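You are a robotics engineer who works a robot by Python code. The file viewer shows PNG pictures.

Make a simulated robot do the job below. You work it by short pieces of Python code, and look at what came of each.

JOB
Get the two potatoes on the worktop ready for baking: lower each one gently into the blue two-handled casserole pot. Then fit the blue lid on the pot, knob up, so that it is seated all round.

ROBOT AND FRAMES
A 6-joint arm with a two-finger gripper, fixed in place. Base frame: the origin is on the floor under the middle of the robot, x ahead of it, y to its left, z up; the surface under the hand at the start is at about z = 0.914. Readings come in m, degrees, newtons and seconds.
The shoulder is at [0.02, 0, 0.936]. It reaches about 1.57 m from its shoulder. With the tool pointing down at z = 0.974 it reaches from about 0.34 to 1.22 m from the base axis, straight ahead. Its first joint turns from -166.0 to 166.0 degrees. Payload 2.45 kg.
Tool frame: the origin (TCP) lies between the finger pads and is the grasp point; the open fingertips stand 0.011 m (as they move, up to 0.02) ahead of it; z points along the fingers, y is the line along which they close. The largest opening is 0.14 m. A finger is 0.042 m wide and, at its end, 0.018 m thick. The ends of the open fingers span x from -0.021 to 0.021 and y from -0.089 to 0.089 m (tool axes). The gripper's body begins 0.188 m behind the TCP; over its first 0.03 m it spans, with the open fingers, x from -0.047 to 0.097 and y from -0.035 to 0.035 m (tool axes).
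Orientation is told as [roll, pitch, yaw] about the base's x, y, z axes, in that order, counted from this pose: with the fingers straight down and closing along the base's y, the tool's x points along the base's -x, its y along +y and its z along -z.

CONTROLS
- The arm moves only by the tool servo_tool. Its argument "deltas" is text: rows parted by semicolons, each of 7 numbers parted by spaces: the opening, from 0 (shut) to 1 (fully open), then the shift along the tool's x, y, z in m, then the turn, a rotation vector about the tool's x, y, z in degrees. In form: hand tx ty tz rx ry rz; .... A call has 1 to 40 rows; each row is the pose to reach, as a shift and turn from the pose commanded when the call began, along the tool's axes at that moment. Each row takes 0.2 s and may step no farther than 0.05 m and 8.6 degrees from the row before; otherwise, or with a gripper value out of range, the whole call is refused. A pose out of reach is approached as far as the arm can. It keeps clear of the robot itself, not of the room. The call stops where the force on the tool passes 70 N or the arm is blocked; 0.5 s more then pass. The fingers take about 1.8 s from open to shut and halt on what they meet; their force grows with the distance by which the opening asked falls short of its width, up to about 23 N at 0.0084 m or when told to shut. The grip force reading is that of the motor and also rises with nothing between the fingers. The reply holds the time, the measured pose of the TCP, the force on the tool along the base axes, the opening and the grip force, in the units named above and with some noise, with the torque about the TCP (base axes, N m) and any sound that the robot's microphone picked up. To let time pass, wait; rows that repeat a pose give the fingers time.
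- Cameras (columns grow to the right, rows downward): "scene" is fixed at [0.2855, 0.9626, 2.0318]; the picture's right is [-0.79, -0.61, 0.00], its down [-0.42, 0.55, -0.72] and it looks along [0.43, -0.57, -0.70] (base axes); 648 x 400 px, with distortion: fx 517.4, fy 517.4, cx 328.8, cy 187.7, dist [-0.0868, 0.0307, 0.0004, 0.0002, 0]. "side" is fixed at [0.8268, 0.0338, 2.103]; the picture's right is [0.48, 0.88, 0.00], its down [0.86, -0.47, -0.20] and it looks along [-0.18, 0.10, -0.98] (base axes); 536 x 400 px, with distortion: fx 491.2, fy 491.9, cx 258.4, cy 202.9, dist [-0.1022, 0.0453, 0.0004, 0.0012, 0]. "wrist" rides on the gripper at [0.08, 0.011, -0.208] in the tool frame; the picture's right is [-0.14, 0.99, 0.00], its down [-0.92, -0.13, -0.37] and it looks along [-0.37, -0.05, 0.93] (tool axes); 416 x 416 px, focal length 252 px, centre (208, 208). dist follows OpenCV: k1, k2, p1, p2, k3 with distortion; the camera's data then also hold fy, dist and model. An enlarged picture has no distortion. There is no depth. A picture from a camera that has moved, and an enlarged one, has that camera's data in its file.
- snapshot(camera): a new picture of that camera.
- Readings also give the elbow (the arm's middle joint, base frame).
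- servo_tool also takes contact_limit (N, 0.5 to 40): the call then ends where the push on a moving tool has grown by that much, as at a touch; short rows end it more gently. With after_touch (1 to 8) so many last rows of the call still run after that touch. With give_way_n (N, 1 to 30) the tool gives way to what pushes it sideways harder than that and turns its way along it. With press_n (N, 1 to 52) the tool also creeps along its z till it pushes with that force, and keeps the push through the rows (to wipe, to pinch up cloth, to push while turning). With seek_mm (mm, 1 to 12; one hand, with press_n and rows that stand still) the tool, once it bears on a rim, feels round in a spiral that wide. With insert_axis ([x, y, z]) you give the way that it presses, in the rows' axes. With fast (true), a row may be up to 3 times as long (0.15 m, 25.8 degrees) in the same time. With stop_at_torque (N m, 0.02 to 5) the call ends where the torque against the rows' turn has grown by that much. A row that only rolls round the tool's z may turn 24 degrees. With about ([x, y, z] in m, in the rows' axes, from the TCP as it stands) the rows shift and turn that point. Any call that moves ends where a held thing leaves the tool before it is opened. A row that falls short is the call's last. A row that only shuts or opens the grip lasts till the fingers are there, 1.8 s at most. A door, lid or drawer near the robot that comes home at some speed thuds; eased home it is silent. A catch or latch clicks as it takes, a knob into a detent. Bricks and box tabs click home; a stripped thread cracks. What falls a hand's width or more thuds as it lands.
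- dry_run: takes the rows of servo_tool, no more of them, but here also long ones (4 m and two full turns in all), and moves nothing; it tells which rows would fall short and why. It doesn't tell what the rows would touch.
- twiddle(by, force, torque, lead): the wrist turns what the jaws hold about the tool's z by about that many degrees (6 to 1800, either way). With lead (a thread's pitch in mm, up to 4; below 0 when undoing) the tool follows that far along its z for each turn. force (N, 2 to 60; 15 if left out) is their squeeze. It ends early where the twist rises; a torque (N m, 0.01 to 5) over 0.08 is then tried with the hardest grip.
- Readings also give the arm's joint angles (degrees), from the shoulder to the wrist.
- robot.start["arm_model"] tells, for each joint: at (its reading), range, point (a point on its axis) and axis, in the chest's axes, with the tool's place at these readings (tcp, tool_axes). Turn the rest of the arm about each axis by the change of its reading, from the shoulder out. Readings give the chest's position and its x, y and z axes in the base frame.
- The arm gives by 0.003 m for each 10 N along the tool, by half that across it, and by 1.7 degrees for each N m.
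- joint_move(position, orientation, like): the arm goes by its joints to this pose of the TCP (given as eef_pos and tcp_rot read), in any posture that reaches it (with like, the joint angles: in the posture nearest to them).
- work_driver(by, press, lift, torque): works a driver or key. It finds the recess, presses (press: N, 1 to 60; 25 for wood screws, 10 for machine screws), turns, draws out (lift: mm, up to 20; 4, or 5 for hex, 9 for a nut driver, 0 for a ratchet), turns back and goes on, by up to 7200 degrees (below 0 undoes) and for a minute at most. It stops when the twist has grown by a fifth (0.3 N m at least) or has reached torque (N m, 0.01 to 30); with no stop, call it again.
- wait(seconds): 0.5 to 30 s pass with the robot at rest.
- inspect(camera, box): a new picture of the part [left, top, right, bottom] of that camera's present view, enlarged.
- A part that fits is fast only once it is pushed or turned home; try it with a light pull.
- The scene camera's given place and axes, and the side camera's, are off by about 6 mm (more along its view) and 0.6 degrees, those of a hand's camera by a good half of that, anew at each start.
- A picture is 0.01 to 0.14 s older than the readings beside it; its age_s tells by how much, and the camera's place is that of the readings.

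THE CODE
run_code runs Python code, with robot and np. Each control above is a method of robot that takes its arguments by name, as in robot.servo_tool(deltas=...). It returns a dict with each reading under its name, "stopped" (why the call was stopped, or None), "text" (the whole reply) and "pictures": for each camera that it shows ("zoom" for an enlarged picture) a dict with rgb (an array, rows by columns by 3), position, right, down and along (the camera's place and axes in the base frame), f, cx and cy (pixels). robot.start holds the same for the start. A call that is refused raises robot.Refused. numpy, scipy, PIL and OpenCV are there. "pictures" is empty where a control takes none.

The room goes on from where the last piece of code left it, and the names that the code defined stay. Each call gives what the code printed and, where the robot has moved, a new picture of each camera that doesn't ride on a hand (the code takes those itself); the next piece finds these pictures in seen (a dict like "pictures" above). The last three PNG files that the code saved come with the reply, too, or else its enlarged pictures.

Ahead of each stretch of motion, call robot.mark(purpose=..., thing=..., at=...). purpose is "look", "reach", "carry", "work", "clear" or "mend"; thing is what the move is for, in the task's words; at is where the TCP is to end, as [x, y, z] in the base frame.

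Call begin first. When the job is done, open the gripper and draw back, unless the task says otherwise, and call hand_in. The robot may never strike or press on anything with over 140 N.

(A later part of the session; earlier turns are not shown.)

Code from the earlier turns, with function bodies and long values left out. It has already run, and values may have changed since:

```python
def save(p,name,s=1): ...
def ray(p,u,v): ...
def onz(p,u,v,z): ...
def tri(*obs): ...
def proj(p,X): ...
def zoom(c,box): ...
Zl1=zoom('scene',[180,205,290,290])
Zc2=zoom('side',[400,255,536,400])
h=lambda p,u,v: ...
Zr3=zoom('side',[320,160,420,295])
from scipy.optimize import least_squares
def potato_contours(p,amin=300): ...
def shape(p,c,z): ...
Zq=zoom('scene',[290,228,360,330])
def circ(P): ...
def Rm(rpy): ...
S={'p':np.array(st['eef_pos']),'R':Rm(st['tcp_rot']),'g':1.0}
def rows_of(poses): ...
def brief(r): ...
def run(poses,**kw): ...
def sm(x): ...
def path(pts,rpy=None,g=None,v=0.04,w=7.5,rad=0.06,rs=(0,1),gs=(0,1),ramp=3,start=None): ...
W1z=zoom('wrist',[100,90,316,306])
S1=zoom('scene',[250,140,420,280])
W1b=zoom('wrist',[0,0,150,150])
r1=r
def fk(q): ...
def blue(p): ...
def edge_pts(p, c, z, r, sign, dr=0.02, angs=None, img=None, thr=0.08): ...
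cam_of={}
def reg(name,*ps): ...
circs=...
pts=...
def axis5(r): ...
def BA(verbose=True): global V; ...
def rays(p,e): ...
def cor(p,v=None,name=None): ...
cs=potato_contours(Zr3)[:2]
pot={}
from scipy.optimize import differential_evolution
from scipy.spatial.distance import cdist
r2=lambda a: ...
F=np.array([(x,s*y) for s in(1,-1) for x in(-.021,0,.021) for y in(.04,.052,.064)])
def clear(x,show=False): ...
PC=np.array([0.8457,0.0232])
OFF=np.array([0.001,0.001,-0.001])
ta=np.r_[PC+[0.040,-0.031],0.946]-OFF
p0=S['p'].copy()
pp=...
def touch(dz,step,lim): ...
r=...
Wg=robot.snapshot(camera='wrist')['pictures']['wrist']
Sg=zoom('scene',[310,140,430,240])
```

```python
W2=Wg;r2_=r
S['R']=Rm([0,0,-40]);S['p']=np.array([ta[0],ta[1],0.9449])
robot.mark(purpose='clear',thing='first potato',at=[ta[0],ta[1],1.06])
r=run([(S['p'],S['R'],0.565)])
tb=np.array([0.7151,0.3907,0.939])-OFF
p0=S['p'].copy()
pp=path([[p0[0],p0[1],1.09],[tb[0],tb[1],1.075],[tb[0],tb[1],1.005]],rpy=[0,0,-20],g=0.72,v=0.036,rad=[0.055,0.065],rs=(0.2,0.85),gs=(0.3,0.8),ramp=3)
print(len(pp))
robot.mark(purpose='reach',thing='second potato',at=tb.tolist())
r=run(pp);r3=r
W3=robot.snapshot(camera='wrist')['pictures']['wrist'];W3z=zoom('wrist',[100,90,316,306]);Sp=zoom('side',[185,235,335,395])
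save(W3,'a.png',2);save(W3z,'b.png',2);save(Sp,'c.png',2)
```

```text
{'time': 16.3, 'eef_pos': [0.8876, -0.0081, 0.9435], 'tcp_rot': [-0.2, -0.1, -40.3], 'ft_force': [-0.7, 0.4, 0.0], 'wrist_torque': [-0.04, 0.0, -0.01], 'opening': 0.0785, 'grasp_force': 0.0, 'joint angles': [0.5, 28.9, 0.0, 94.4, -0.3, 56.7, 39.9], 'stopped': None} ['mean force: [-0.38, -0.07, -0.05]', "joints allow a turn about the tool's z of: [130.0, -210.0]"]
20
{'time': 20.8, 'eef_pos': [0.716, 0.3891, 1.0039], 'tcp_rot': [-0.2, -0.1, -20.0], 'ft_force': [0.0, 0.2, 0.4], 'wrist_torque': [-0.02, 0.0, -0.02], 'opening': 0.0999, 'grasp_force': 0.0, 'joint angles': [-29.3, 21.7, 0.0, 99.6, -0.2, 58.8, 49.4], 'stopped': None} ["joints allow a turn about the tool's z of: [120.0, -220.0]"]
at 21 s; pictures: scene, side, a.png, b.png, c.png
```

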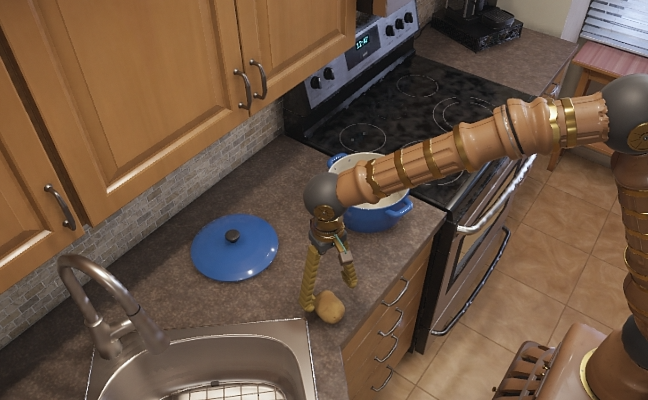

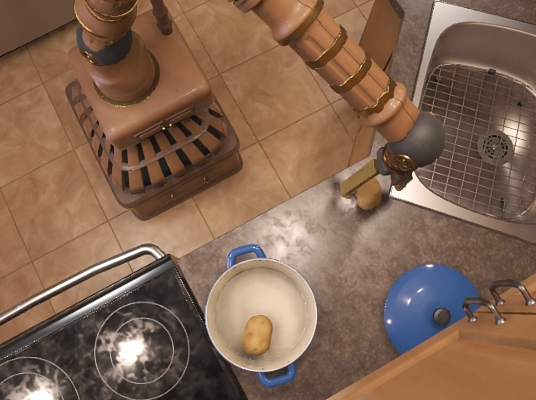

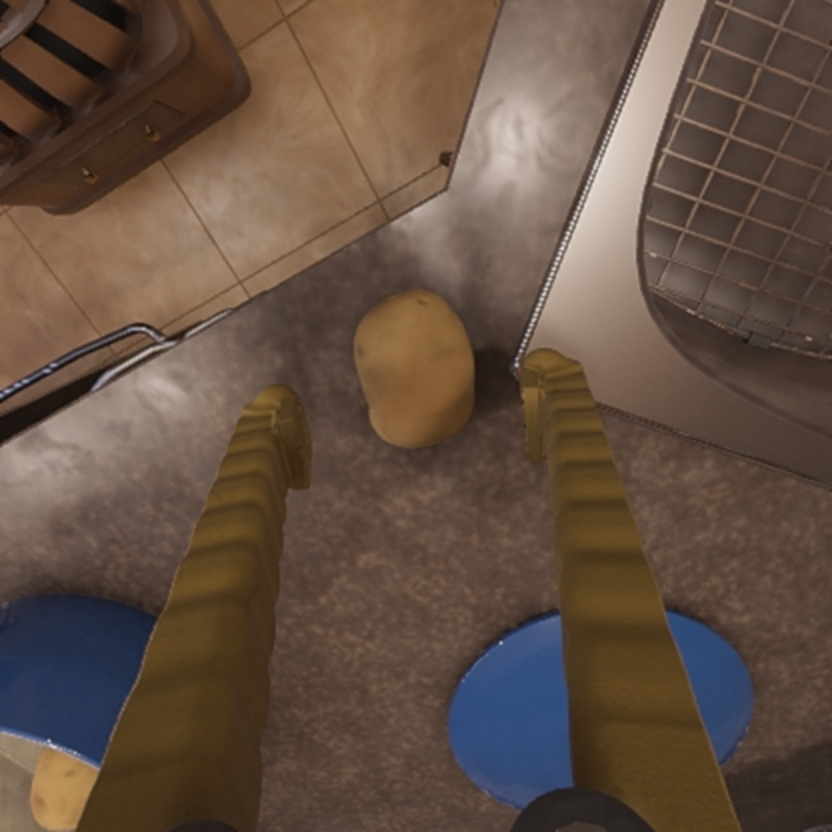

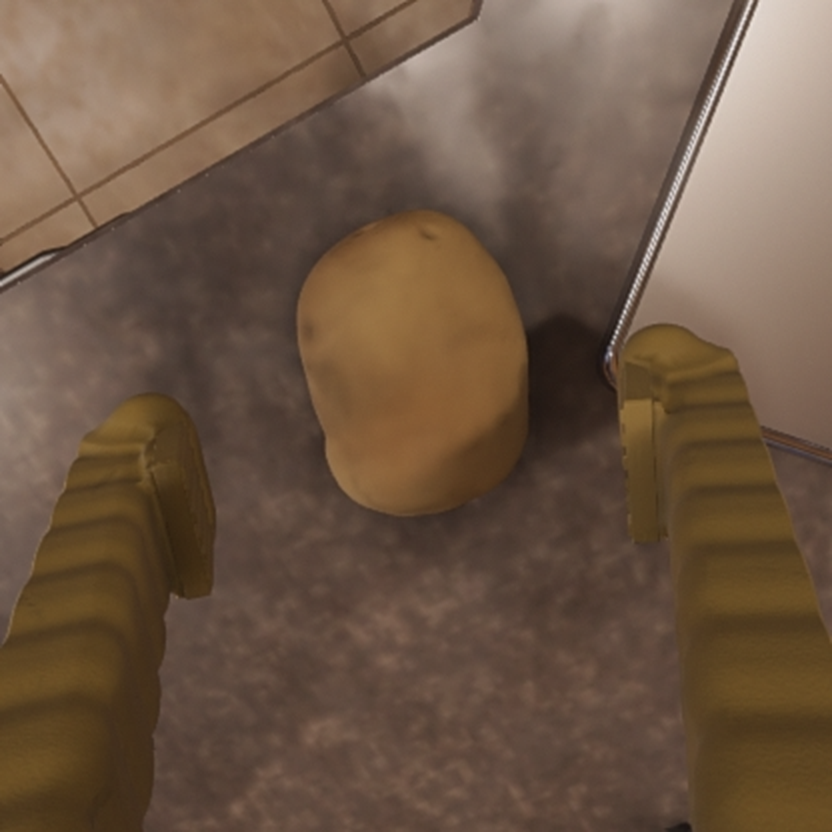

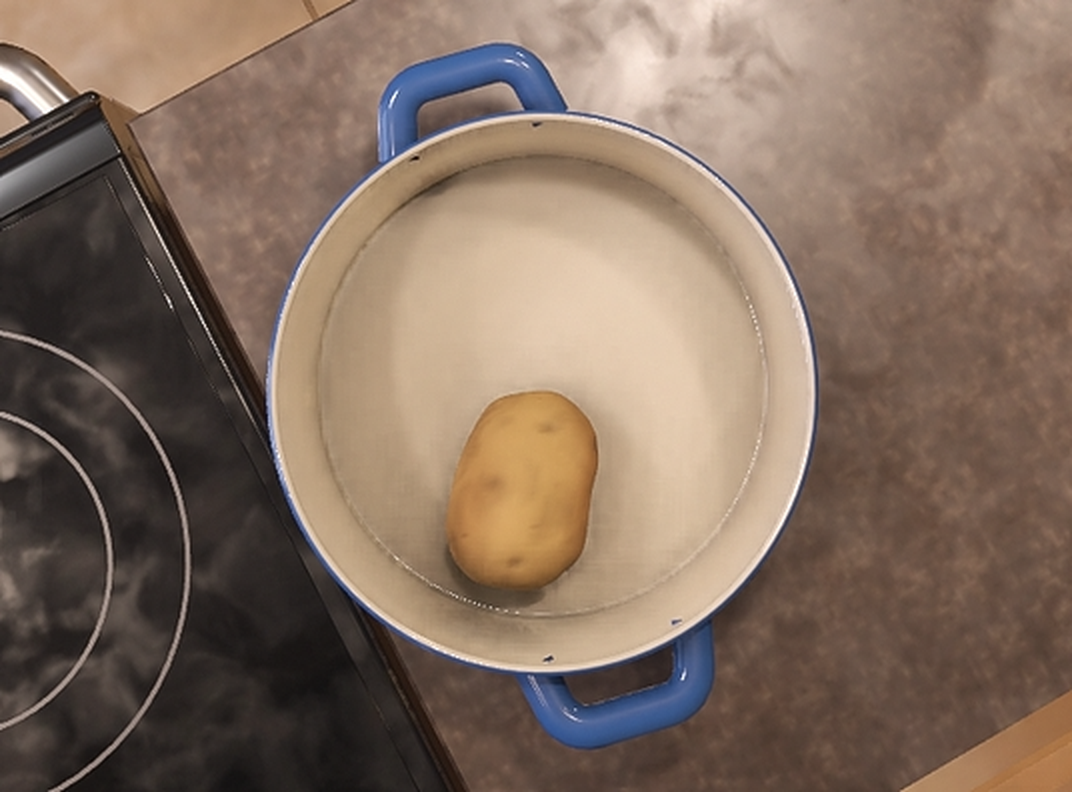

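```python
reg('w3',W3,W3z);reg('w2',W2);reg('side',Sp)
c3=cor(W3z)
cont=np.array([(425,209),(470,232),(505,280),(525,340),(529,410),(520,460),(480,495),(410,517),(360,505),(328,465),(322,425),(303,360),(297,310),(315,265),(360,227)])/2
print(shape(c3,cont,0.939))
print('sink corner',tri(h(cor(W1b),665,60),h(cor(Zr3),652,213),h(c3,609,368),h(cor(Zq),490,705)))
X=onz(c3,603/2,368/2,0.914);print(X,r2(20)@(X[:2]-[0.7151,0.3907]))
for c in potato_contours(Sp,3000): print(c.mean(0),shape(cor(Sp),c,0.944))
```

```text
(array([0.715, 0.391]), np.float64(-21.33413947665741), array([-0.0468,  0.046 , -0.0322,  0.0329]))
sink corner (array([0.7504, 0.4422, 0.9112]), [0.0007903238004257507, 0.0012642046524163942, 0.0009535083438746742, 0.0003881581718676292])
[0.7481 0.4413 0.914 ] [0.0137 0.0589]
[261.2346 245.7231] (array([ 0.8843, -0.0091]), np.float64(-45.096977773896846), array([-0.0476,  0.0455, -0.0329,  0.0342]))
at 21 s; pictures: none, as the robot has not moved
```

```python
r=run(path([[0.7140,0.3903,0.941]],g=0.60,v=0.018,ramp=2,gs=(0,0.6)))
if not r['stopped']:
    r=run([(S['p'],S['R'],0.35)])
Wg=zoom('wrist',[100,100,316,316]);Sg=zoom('scene',[285,260,375,340]);save(Wg,'a.png',2);save(Sg,'b.png',1.5)
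```

```text
{'time': 22.5, 'eef_pos': [0.7167, 0.3903, 0.9401], 'tcp_rot': [-0.2, 0.0, -20.0], 'ft_force': [0.0, -0.3, 0.8], 'wrist_torque': [-0.03, 0.0, 0.01], 'opening': 0.0844, 'grasp_force': 0.0, 'joint angles': [-29.3, 24.3, 0.0, 102.9, -0.2, 53.0, 49.4], 'stopped': None} ["joints allow a turn about the tool's z of: [120.0, -220.0]"]
{'time': 23.6, 'eef_pos': [0.7167, 0.3905, 0.9411], 'tcp_rot': [-0.2, 0.0, -20.0], 'ft_force': [-0.2, 0.8, 1.0], 'wrist_torque': [0.04, -0.03, 0.0], 'opening': 0.063, 'grasp_force': 23.0, 'joint angles': [-29.3, 24.3, 0.0, 102.8, -0.2, 53.0, 49.4], 'stopped': None} ['mean force: [-0.06, 0.53, 0.55]', "joints allow a turn about the tool's z of: [120.0, -220.0]"]
at 24 s; pictures: scene, side, a.png, b.png
```

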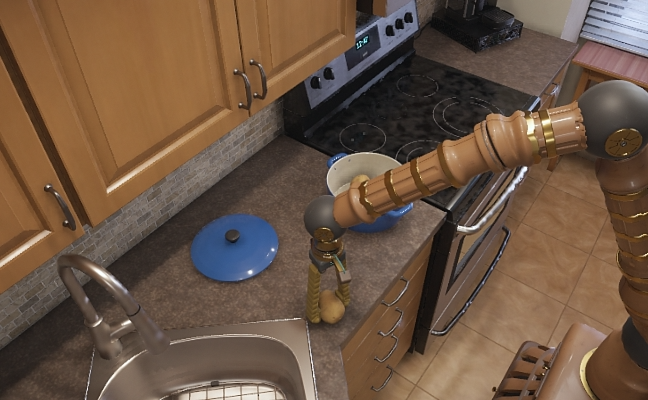

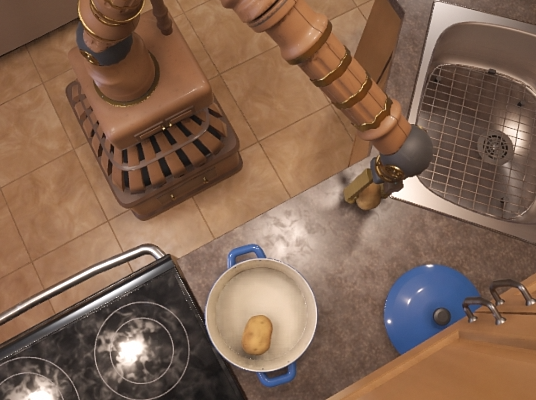

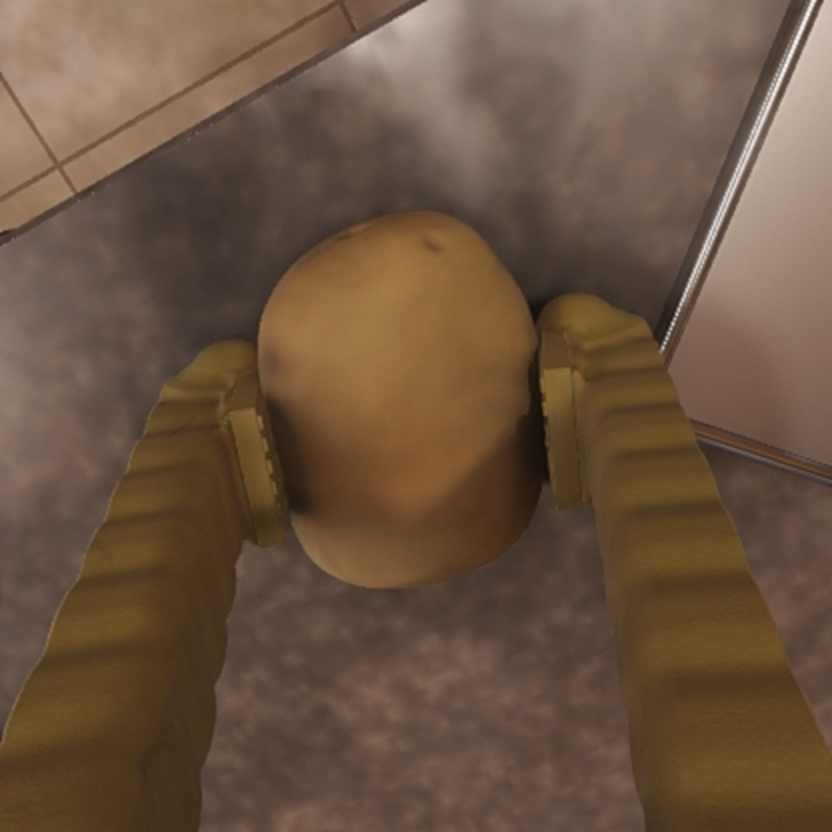

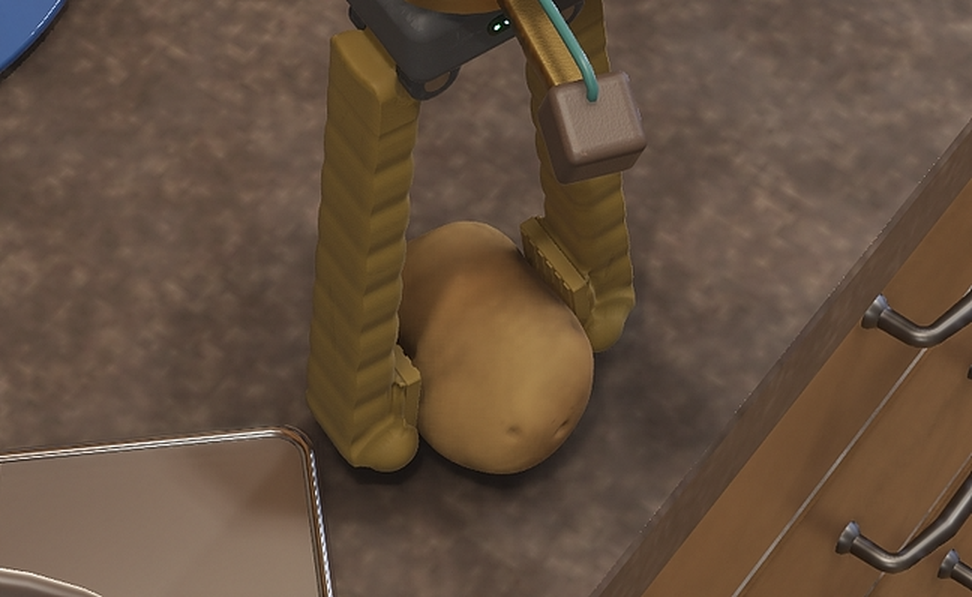

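```python
clear([0.8843-PC[0],-0.0091-PC[1],-40.5,-0.0495,0.0155,-20],True)
tb2=np.r_[PC+[-0.0495,0.0155]-[0.0005,0.0005],0.9455]
robot.mark(purpose='carry',thing='second potato into the casserole pot',at=tb2.tolist())
p0=S['p'].copy()
pp=path([[p0[0],p0[1],1.03],[0.745,0.25,1.098],[tb2[0],tb2[1],1.098],[tb2[0],tb2[1],0.957]],v=0.028,rad=[0.06,0.07,0.055],ramp=4)
print(len(pp));r=run(pp)
if not r['stopped']:
    r=touch(0.018,0.0015,2.5)
W4=robot.snapshot(camera='wrist')['pictures']['wrist'];Sg=zoom('scene',[310,140,430,240]);save(W4,'a.png',2);save(Sg,'b.png',1.5)
Zk=zoom('scene',[205,222,260,256]);save(Zk,'c.png',2)
```

```text
Traceback (most recent call last):
  File "code17", line 1, in <module>
    clear([0.8843-PC[0],-0.0091-PC[1],-40.5,-0.0495,0.0155,-20],True)
    ~~~~~^^^^^^^^^^^^^^^^^^^^^^^^^^^^^^^^^^^^^^^^^^^^^^^^^^^^^^^^^^^^
  File "code12", line 8, in clear
    c=[n(a),n(b),n(fa),n(fb),cdist(a,b).min(),cdist(a,fb).min(),np.linalg.norm(x[:2]-x[3:5])-.064]
                                                                               ~~~~~^~~~~~~
TypeError: unsupported operand type(s) for -: 'list' and 'list'
at 24 s; pictures: none, as the robot has not moved
```

```python
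assert -clear(np.array([0.8843-PC[0],-0.0091-PC[1],-40.5,-0.0495,0.0155,-20]),True)>0.006
tb2=np.r_[PC+[-0.0495,0.0155]-[0.0005,0.0005],0.9455]
robot.mark(purpose='carry',thing='second potato into the casserole pot',at=tb2.tolist())
p0=S['p'].copy()
pp=path([[p0[0],p0[1],1.03],[0.745,0.25,1.098],[tb2[0],tb2[1],1.098],[tb2[0],tb2[1],0.957]],v=0.028,rad=[0.06,0.07,0.055],ramp=4)
print(len(pp));r=run(pp)
if not r['stopped']:
    r=touch(0.018,0.0015,2.5)
W4=robot.snapshot(camera='wrist')['pictures']['wrist'];Sg=zoom('scene',[310,140,430,240]);save(W4,'a.png',2);save(Sg,'b.png',1.5)
Zk=zoom('scene',[205,222,260,256]);save(Zk,'c.png',2)
```

```text
[0.0142 0.011  0.0133 0.011  0.0098 0.0411 0.0362]
25
{'time': 28.9, 'eef_pos': [0.7966, 0.038, 0.9569], 'tcp_rot': [-0.2, 0.0, -20.0], 'ft_force': [0.3, 0.4, -1.6], 'wrist_torque': [0.03, -0.01, -0.01], 'opening': 0.063, 'grasp_force': 23.1, 'joint angles': [-2.9, 22.1, 0.0, 104.5, -0.3, 53.5, 23.0], 'stopped': None} ["joints allow a turn about the tool's z of: [150.0, -190.0]"]
{'time': 31.1, 'eef_pos': [0.7969, 0.0379, 0.9473], 'tcp_rot': [-0.2, 0.0, -20.0], 'ft_force': [0.5, 0.1, -2.3], 'wrist_torque': [-0.02, 0.02, 0.0], 'opening': 0.063, 'grasp_force': 23.3, 'joint angles': [-2.9, 22.6, 0.0, 105.0, -0.3, 52.5, 23.0], 'stopped': "stopped in row 8: the force on the tool changed by as much as was asked; the commanded pose now lies on the row's line, as far along as the tool got"} ["joints allow a turn about the tool's z of: [150.0, -190.0]", "stopped in row 8: the force on the tool changed by as much as was asked; the commanded pose now lies on the row's line, as far along as the tool got"]
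at 31 s; pictures: scene, side, a.png, b.png, c.png
```

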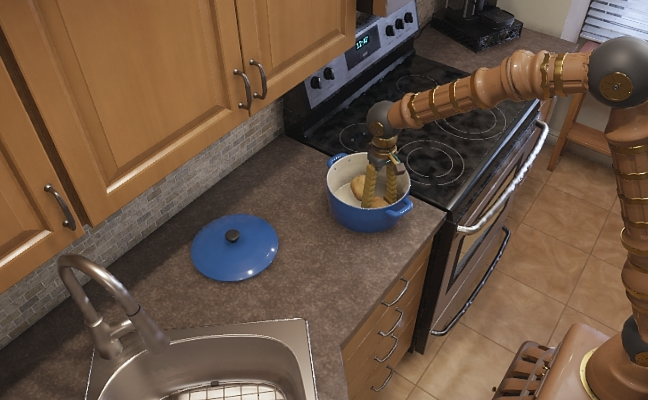

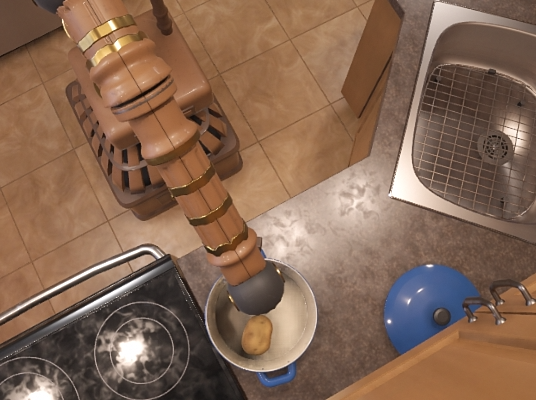

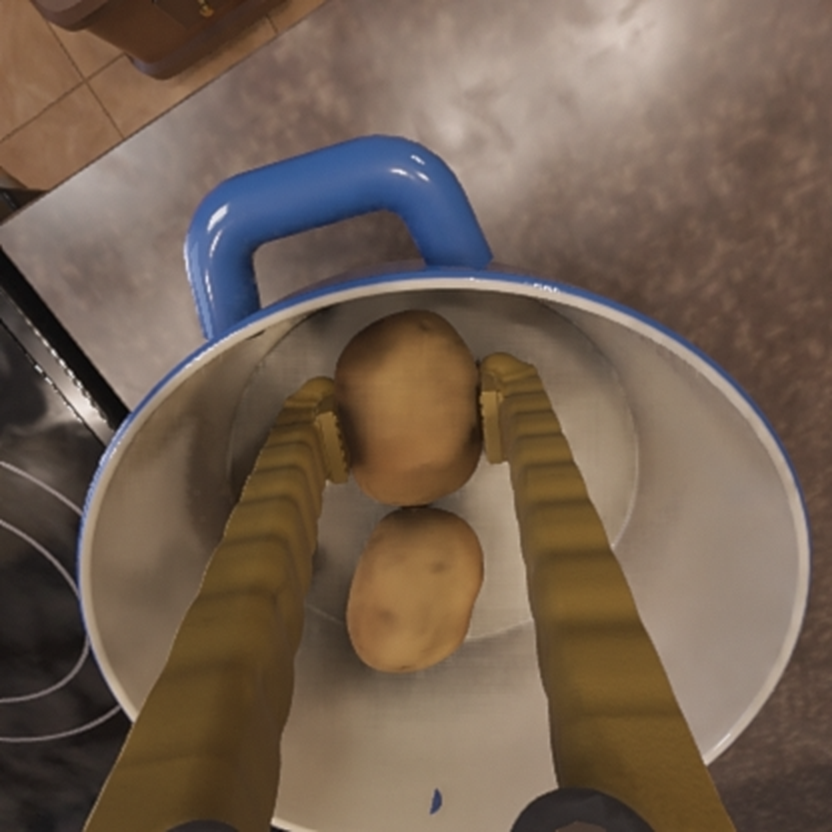

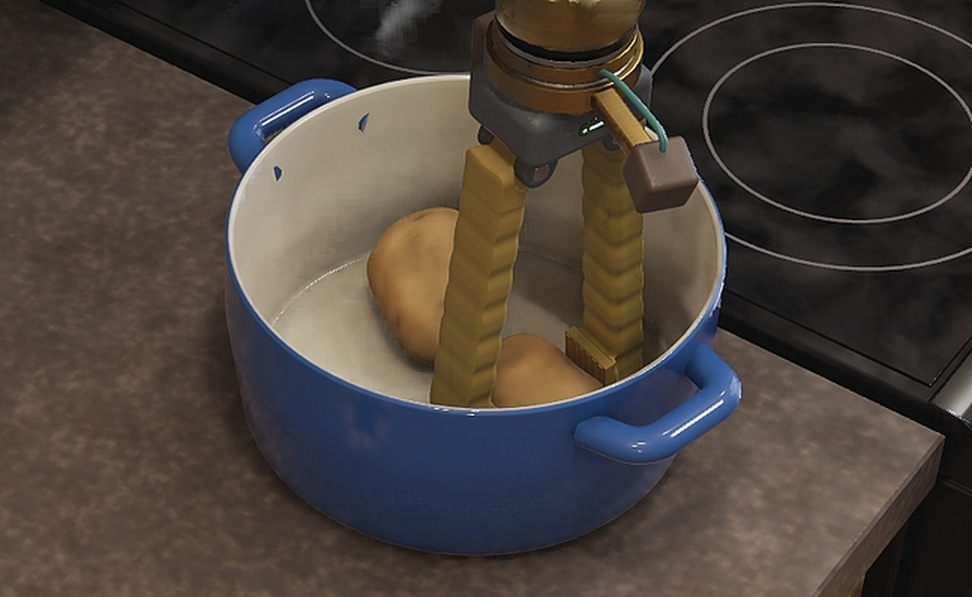

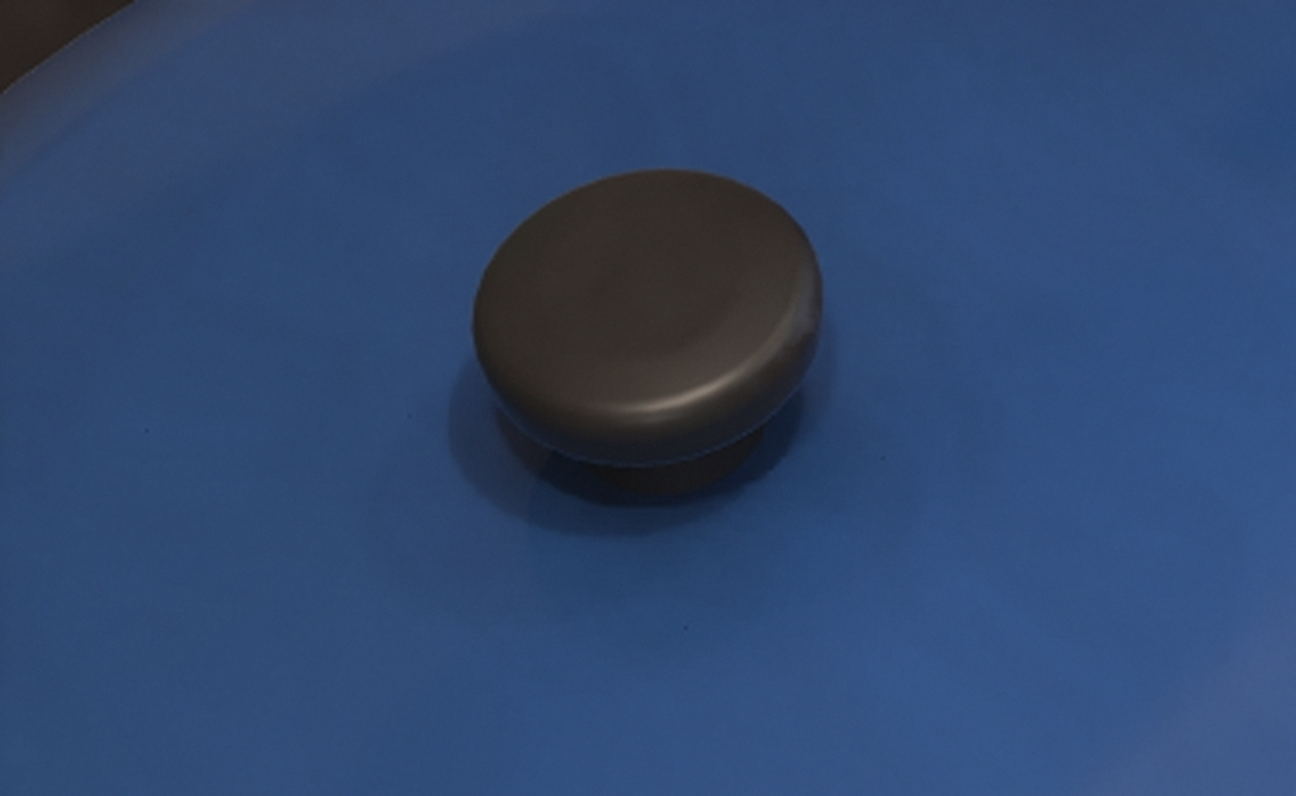

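```python
r4=r;reg('w4',W4);reg('scene',Zk)
for p in(W4,):
    e=edge_pts(cor(p),PC,1.0245,0.1196,1,dr=0.005,thr=0.02);print(len(e),circ([onz(cor(p),*q,1.0245) for q in e]));circs['rim']['obs'].append((p,e))
e=edge_pts(cor(W3),V['lid'][:2],0.919,0.123,-1,dr=0.008);print(len(e),circ([onz(cor(W3),*q,0.919) for q in e]));circs['lid']['obs'].append((W3,e))
pts['riv1']+=[h(W2,499,623),h(W4,436,801)];pts['riv2']+=[h(W2,640,548)];pts['eyeB']+=[h(W3z,307,330)]
circs['floor']['obs'].append((W2,np.array([(410,11),(630,200),(625,330),(195,382),(155,235),(590,112)])/2))
BA(False)
ck=cor(Zk);K=V['knob']
def fitz(uv):
    s=least_squares(lambda x:[np.linalg.norm(onz(ck,u/2,v/2,x[0])[:2]-K[:2])-x[1] for u,v in uv],[0.95,0.015]);return s.x,s.fun
print('stem base',fitz([(585,472),(620,488),(660,495),(700,488),(740,468),(762,438)]))
print('head low',fitz([(490,385),(530,432),(580,458),(640,466),(700,455),(760,425),(805,378)]))
print('head up',fitz([(474,310),(495,250),(560,196),(665,169),(740,183),(800,230),(822,295)]))
def intool(p,r,u,v,y):
    o,d=ray(cor(p),u,v);R=Rm(r['tcp_rot']);o=R.T@(o-r['eef_pos']);d=R.T@d;return o+d*(y-o[1])/d[1]
for u,v,y in((645,400,.055),(652,542,.052),(158,463,-.055),(192,598,-.052),(197,520,-.052),(165,415,-.055)): print(intool(W1z,r1,u/2,v/2,y))
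for u,v,y in((418,467,.052),(461,428,.052),(415,500,.055),(456,462,.055)): print('S1',intool(S1,r1,u/2,v/2,y))
```

```text
26 (array([0.8464, 0.0237]), np.float64(0.12037233229871293), np.float64(6.85219956149053e-05))
39 (array([1.054 , 0.3795]), np.float64(0.12327011641038646), np.float64(0.0004632019916096492))
scene [ 0.0038 -0.0036 -0.0127  0.006   0.0049  0.0098] [0.0025 0.0022 0.0029 0.0019 0.0019 0.0017]
side [-0.0004  0.0015  0.0026 -0.0004 -0.0046  0.0068] [0.0017 0.0016 0.002  0.002  0.002  0.0019]
mount [ 0.0017 -0.0012 -0.0035  0.0052 -0.005   0.0015] [0.001  0.001  0.0015 0.0019 0.002  0.0022]
w0 [ 0.0004  0.0002 -0.     -0.0002 -0.0004  0.0017] [0.0008 0.0007 0.0007 0.0016 0.0016 0.0018]
w1 [-0.0001 -0.0001 -0.0001  0.0004 -0.0005 -0.0003] [0.0007 0.0007 0.0006 0.0017 0.0018 0.0016]
w2 [ 0.0004 -0.0001  0.0001  0.0002  0.0007  0.0001] [0.0007 0.0007 0.0007 0.0019 0.002  0.002 ]
w3 [ 0.     -0.0002 -0.0003  0.0007 -0.0001 -0.0013] [0.0007 0.0007 0.0007 0.0017 0.0016 0.002 ]
w4 [-0.0005  0.0002  0.0003 -0.0002 -0.0005  0.0003] [0.0006 0.0006 0.0006 0.0019 0.002  0.002 ]
rim [0.8454 0.0233 1.0249 0.1195] [0.0008 0.0008 0.0014 0.0002]
lid [1.0526 0.3802 0.9193 0.123 ] [0.0011 0.001  0.0019 0.0003]
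floor [0.8452 0.0235 0.9184 0.108 ] [0.0009 0.0009 0.0019 0.0005]
corner [ 0.6358 -0.097   0.9112] [0.0013 0.0014 0.0022]
riv1 [ 0.9489 -0.0312  1.0042] [0.0011 0.001  0.0019]
riv2 [0.9625 0.0258 1.003 ] [0.0012 0.0011 0.0022]
eye1 [0.8417 0.2905 0.9545] [0.0011 0.0011 0.0023]
eye2 [0.8507 0.2293 0.9577] [0.001 0.001 0.002]
eye3 [0.8281 0.2573 0.9591] [0.0011 0.0012 0.0024]
gap [0.9951 0.3112 1.3485] [0.0012 0.0011 0.0016]
knob [1.0523 0.3805 0.9682] [0.0012 0.0011 0.0023]
eyeB [0.6854 0.3731 0.9561] [0.0011 0.0011 0.002 ]
ball [0.0478 0.0478] [0.0005 0.0011]
stem base (array([0.9461, 0.0123]), array([ 0.0004, -0.0001,  0.0001,  0.    ,  0.0001, -0.0004]))
head low (array([0.9605, 0.0198]), array([ 0.0002, -0.0003, -0.    ,  0.0002,  0.0001, -0.    , -0.0001]))
head up (array([0.9674, 0.0204]), array([ 0.    ,  0.0003,  0.0002,  0.0001, -0.0003, -0.0005,  0.0002]))
[0.0049 0.055  0.0071]
[-0.0253  0.052  -0.0067]
[ 0.013  -0.055  -0.0148]
[-0.016  -0.052  -0.0239]
[-0.0048 -0.052  -0.0073]
[ 0.0197 -0.055  -0.0022]
S1 [ 0.0219  0.052  -0.0299]
S1 [-0.0179  0.052  -0.0178]
S1 [ 0.0217  0.055  -0.0054]
S1 [-0.0166  0.055   0.0062]
at 31 s; pictures: none, as the robot has not moved
```

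```python
def cabclear(pp):
    bx=[([0.995,-0.1,1.345],[1.4,1.2,2.2]),([0.955,0.275,1.38],[1.0,0.348,1.5]),([0.905,-0.9,1.43],[1.4,-0.09,1.9])];m=9
    for p,R,g in pp:
        b=p-0.32*R[:,2];u=np.r_[-b[:2]/np.linalg.norm(b[:2]),0.4];u/=np.linalg.norm(u)
        for c,rad in((b,.05),(b+.08*u,.055),(b+.16*u,.055),(p-.23*R[:,2],.085)):
            for lo,hi in bx:m=min(m,np.linalg.norm(c-np.clip(c,lo,hi))-rad)
    return m
S['R']=Rm([0,0,-20]);S['p']=np.array([tb2[0],tb2[1],0.9474])
p0=S['p'].copy();s0=dict(S,g=0.555)
pp=path([[p0[0],p0[1],1.085],[0.975,0.355,1.075],[1.030,0.3805,1.015]],rpy=[0,-25,0],v=0.034,rad=[0.055,0.06],rs=(0.2,0.8),ramp=4,start=s0)
print(len(pp),cabclear(pp),cabclear([(np.array([1.052,.3805,.972]),Rm([0,-25,0]),0)]))
t=robot.dry_run(deltas=rows_of(pp+[(np.array([1.052,.3805,.970]),Rm([0,-25,0]),.55)]))['text'];print(t)
assert cabclear(pp)>0.04 and 'every row' in t
robot.mark(purpose='clear',thing='second potato',at=[p0[0],p0[1],1.06])
r=run([(S['p'],S['R'],0.555)])
robot.mark(purpose='reach',thing='knob of the blue lid',at=[1.052,0.3805,0.972])
r=run(pp);r5=r
W5=robot.snapshot(camera='wrist')['pictures']['wrist'];W5z=zoom('wrist',[128,128,288,288]);S5=zoom('scene',[190,185,300,290]);Sp=zoom('side',[185,235,335,395]);T5=zoom('side',[380,255,500,360])
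save(W5,'a.png',2);save(W5z,'b.png',2);save(S5,'c.png',2)
```

```text
21 0.0437993902127327 0.06404863388182333
every row is in reach
{'time': 32.0, 'eef_pos': [0.797, 0.0379, 0.9469], 'tcp_rot': [-0.2, 0.0, -20.0], 'ft_force': [0.2, -0.6, -0.5], 'wrist_torque': [0.01, -0.01, 0.03], 'opening': 0.0776, 'grasp_force': 0.1, 'joint angles': [-2.9, 22.6, 0.0, 105.0, -0.3, 52.5, 23.0], 'stopped': None} ['mean force: [-0.14, -0.15, 0.07]', "joints allow a turn about the tool's z of: [150.0, -190.0]"]
{'time': 36.7, 'eef_pos': [1.0316, 0.3819, 1.0138], 'tcp_rot': [-0.4, -24.8, 0.0], 'ft_force': [-0.3, 0.3, 0.1], 'wrist_torque': [0.0, 0.02, 0.0], 'opening': 0.0776, 'grasp_force': 0.0, 'joint angles': [-23.6, 34.5, 0.0, 79.7, -14.5, 43.9, 32.2], 'stopped': None} ["joints allow a turn about the tool's z of: [140.0, -200.0]"]
at 37 s; pictures: scene, side, a.png, b.png, c.png
```

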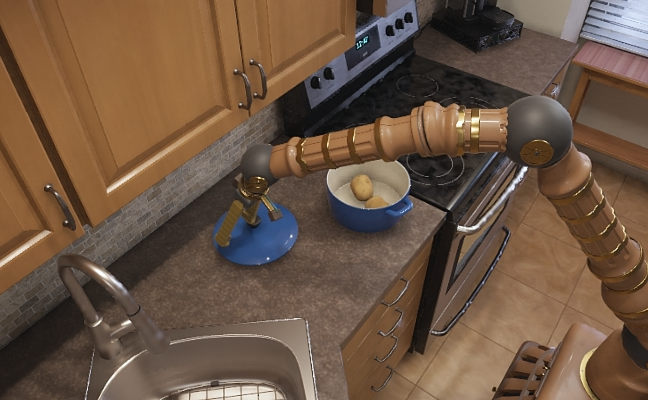

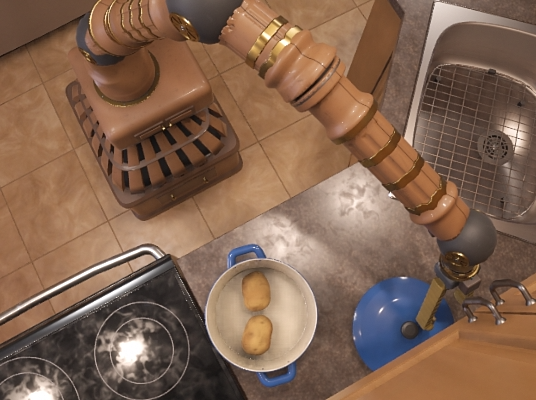

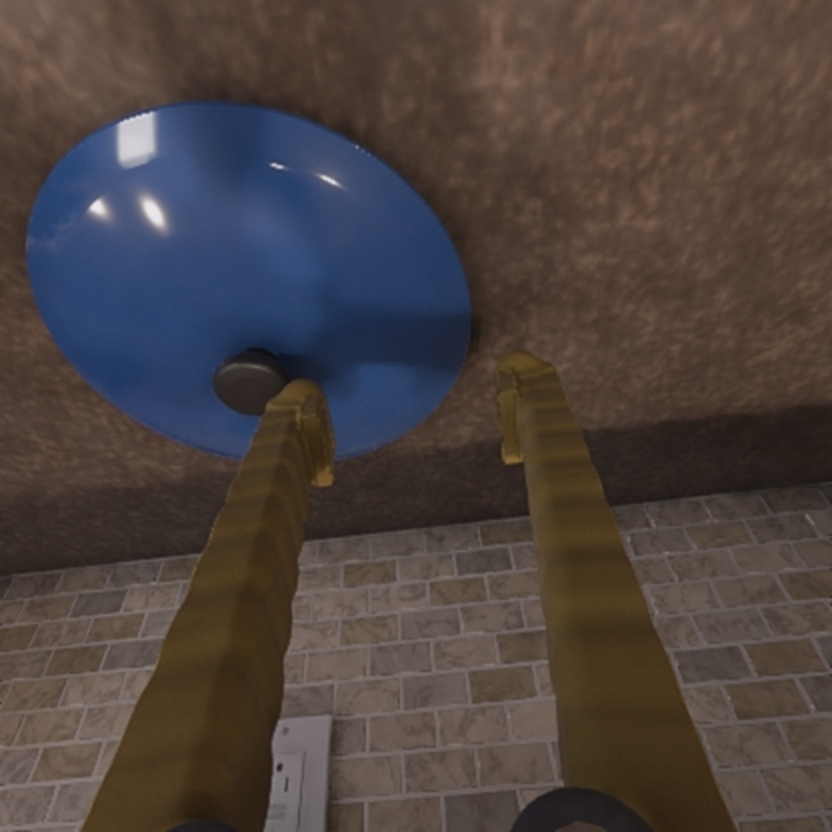

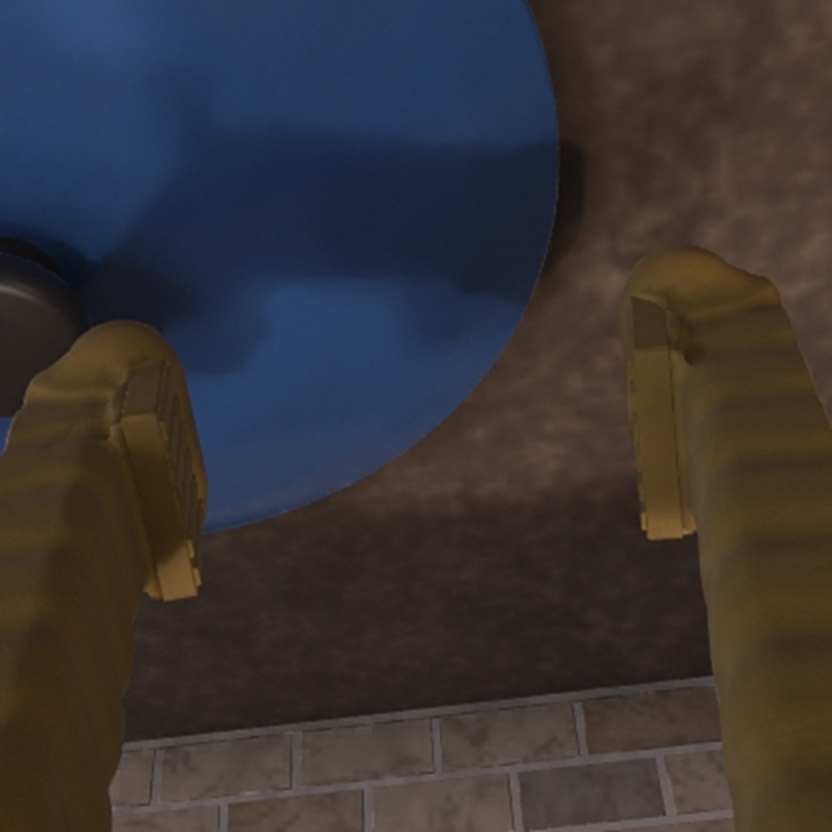

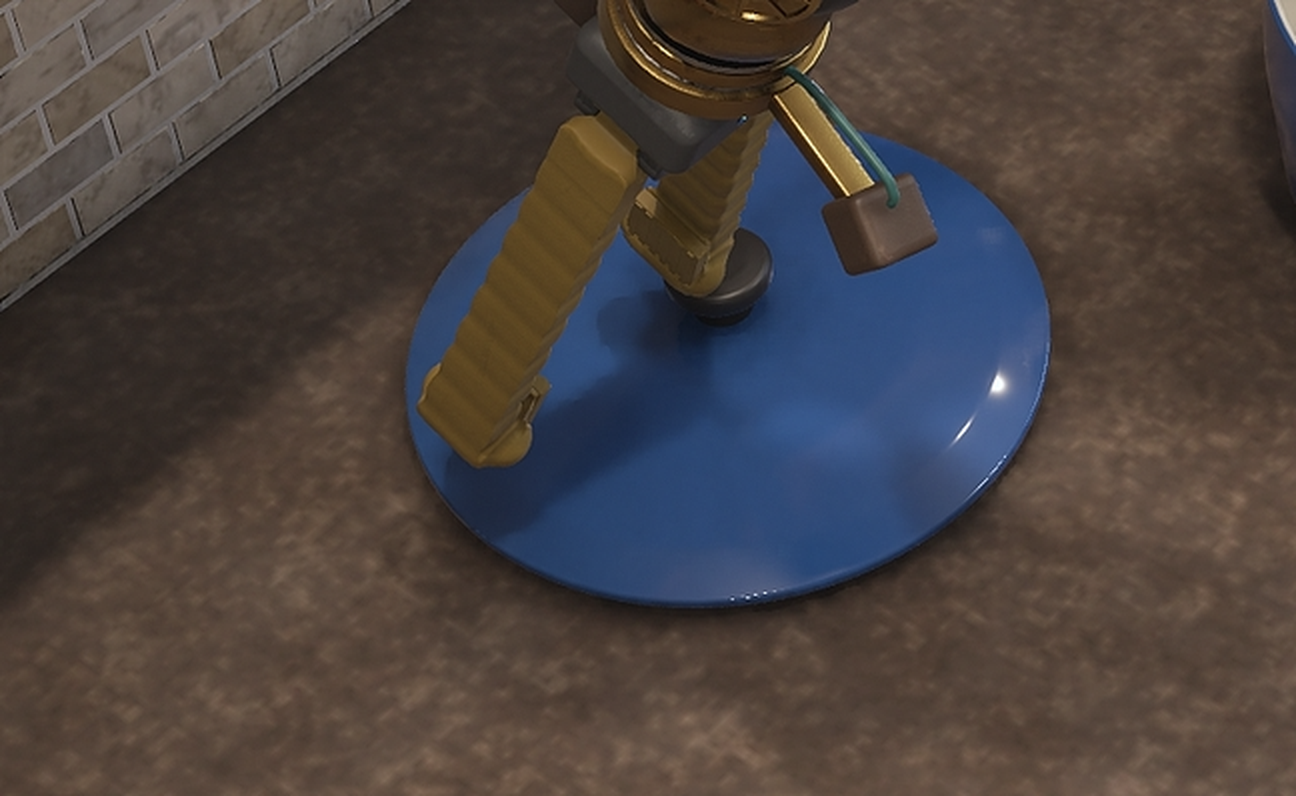

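```python
W5=robot.snapshot(camera='wrist')['pictures']['wrist'];W5k=zoom('wrist',[85,150,175,240]);S5=zoom('scene',[200,185,310,275]);Sp=zoom('side',[185,235,335,395]);T5=zoom('side',[340,265,470,380])
reg('w5',W5,W5k,W5z);reg('scene',S5);reg('side',Sp,T5)
def rcirc(P):
    P=np.array(P)[:,:2];c,r_,_=circ(P)
    s=least_squares(lambda x:np.linalg.norm(P-x[:2],axis=1)-x[2],np.r_[c,r_],loss='cauchy',f_scale=.0005);return s.x,float(np.median(abs(s.fun))),len(P)
k0=onz(cor(W5),125,191,0.964);print(k0)
for p in(W5,S5,T5):
    e=edge_pts(cor(p),k0[:2],0.9193,0.123,-1,dr=0.01);print(cam_of[id(p)],rcirc([onz(cor(p),*q,0.9193) for q in e]))
e=edge_pts(cor(Sp),PC,1.0249,0.1196,1,dr=0.012,thr=0.02);print('pot',rcirc([onz(cor(Sp),*q,1.0249) for q in e]))
save(W5k,'a.png',2);save(T5,'b.png',2);save(Sp,'c.png',2)
```

```text
[1.0383 0.2928 0.964 ]
w5 (array([1.041 , 0.2933, 0.1238]), 0.0002263736528176491, 51)
scene (array([1.0421, 0.3055, 0.1231]), 0.00010460863433796319, 22)
side (array([1.0406, 0.2993, 0.1225]), 0.00010166228148651701, 35)
pot (array([0.8454, 0.0233, 0.1196]), 9.842292476883174e-05, 59)
at 37 s; pictures: a.png, b.png, c.png
```

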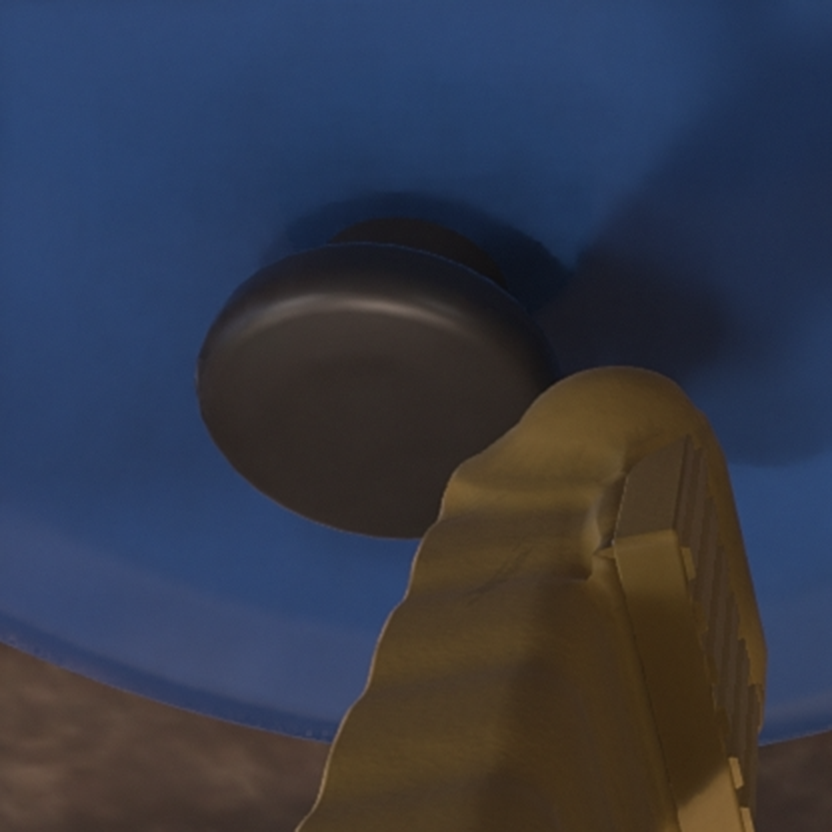

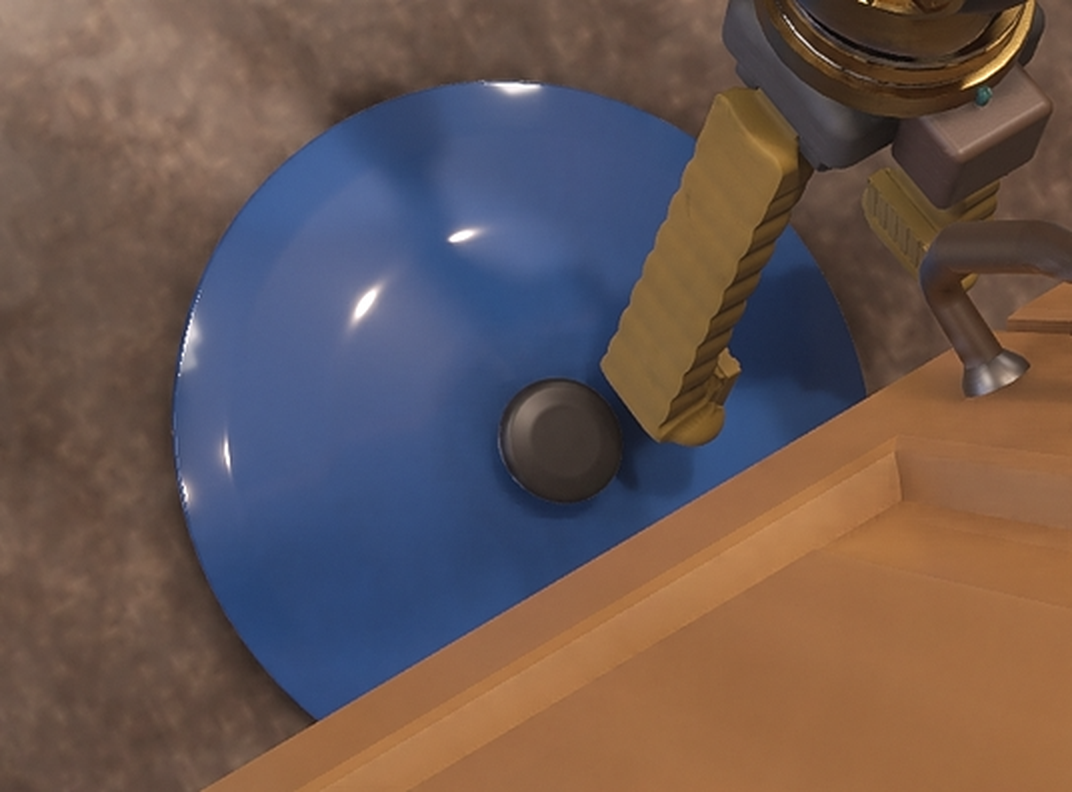

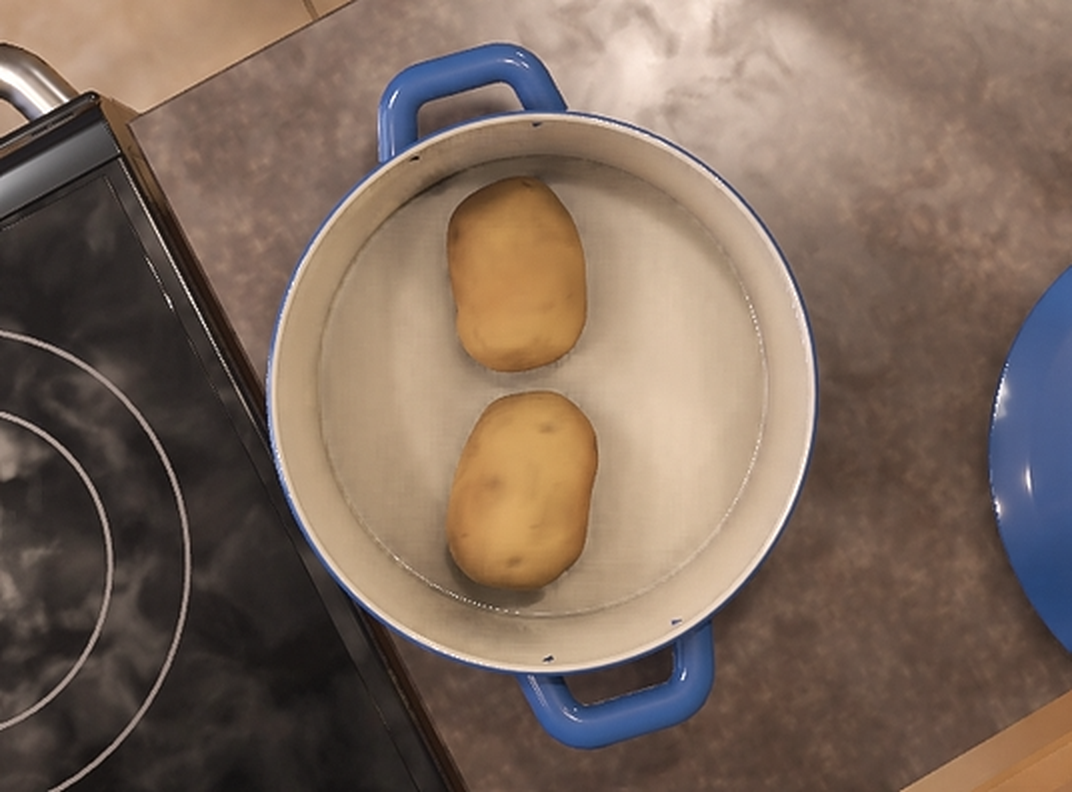

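```python
print([p['age_s'] for p in(W5,S5,T5)])
r=robot.wait(seconds=0.6);brief(r);r5=r
W5=robot.snapshot(camera='wrist')['pictures']['wrist'];S5=zoom('scene',[200,175,320,275]);T5=zoom('side',[325,265,470,390])
reg('w5',W5);reg('scene',S5);reg('side',T5)
def findlid(p,c,z=0.9193):
    for dr in(0.05,0.01):
        e=edge_pts(cor(p),c,z,0.123,-1,dr=dr);f=rcirc([onz(cor(p),*q,z) for q in e]);c=f[0][:2]
    return f,e
for p in(W5,S5,T5): print(cam_of[id(p)],p['age_s'],findlid(p,[1.04,0.285])[0])
save(W5,'a.png',2);save(T5,'b.png',2);save(S5,'c.png',1.5)
```

```text
[0.043, 0.089, 0.065]
{'time': 37.3, 'eef_pos': [1.0316, 0.3818, 1.0139], 'tcp_rot': [-0.3, -24.9, -0.1], 'ft_force': [0.4, 0.1, -1.0], 'wrist_torque': [0.02, 0.0, 0.02], 'opening': 0.0776, 'grasp_force': 0.1, 'joint angles': [-23.6, 34.5, 0.0, 79.8, -14.5, 43.8, 32.2], 'stopped': None} ['mean force: [0.28, 0.31, 0.32]']
w5 0.045 (array([1.0396, 0.2845, 0.124 ]), 0.00027473730418010184, 48)
scene 0.091 (array([1.0391, 0.2862, 0.1232]), 0.00030269771786858857, 43)
side 0.067 (array([1.0386, 0.286 , 0.1225]), 0.00017219485630951686, 36)
at 37 s; pictures: scene, side, a.png, b.png, c.png
```

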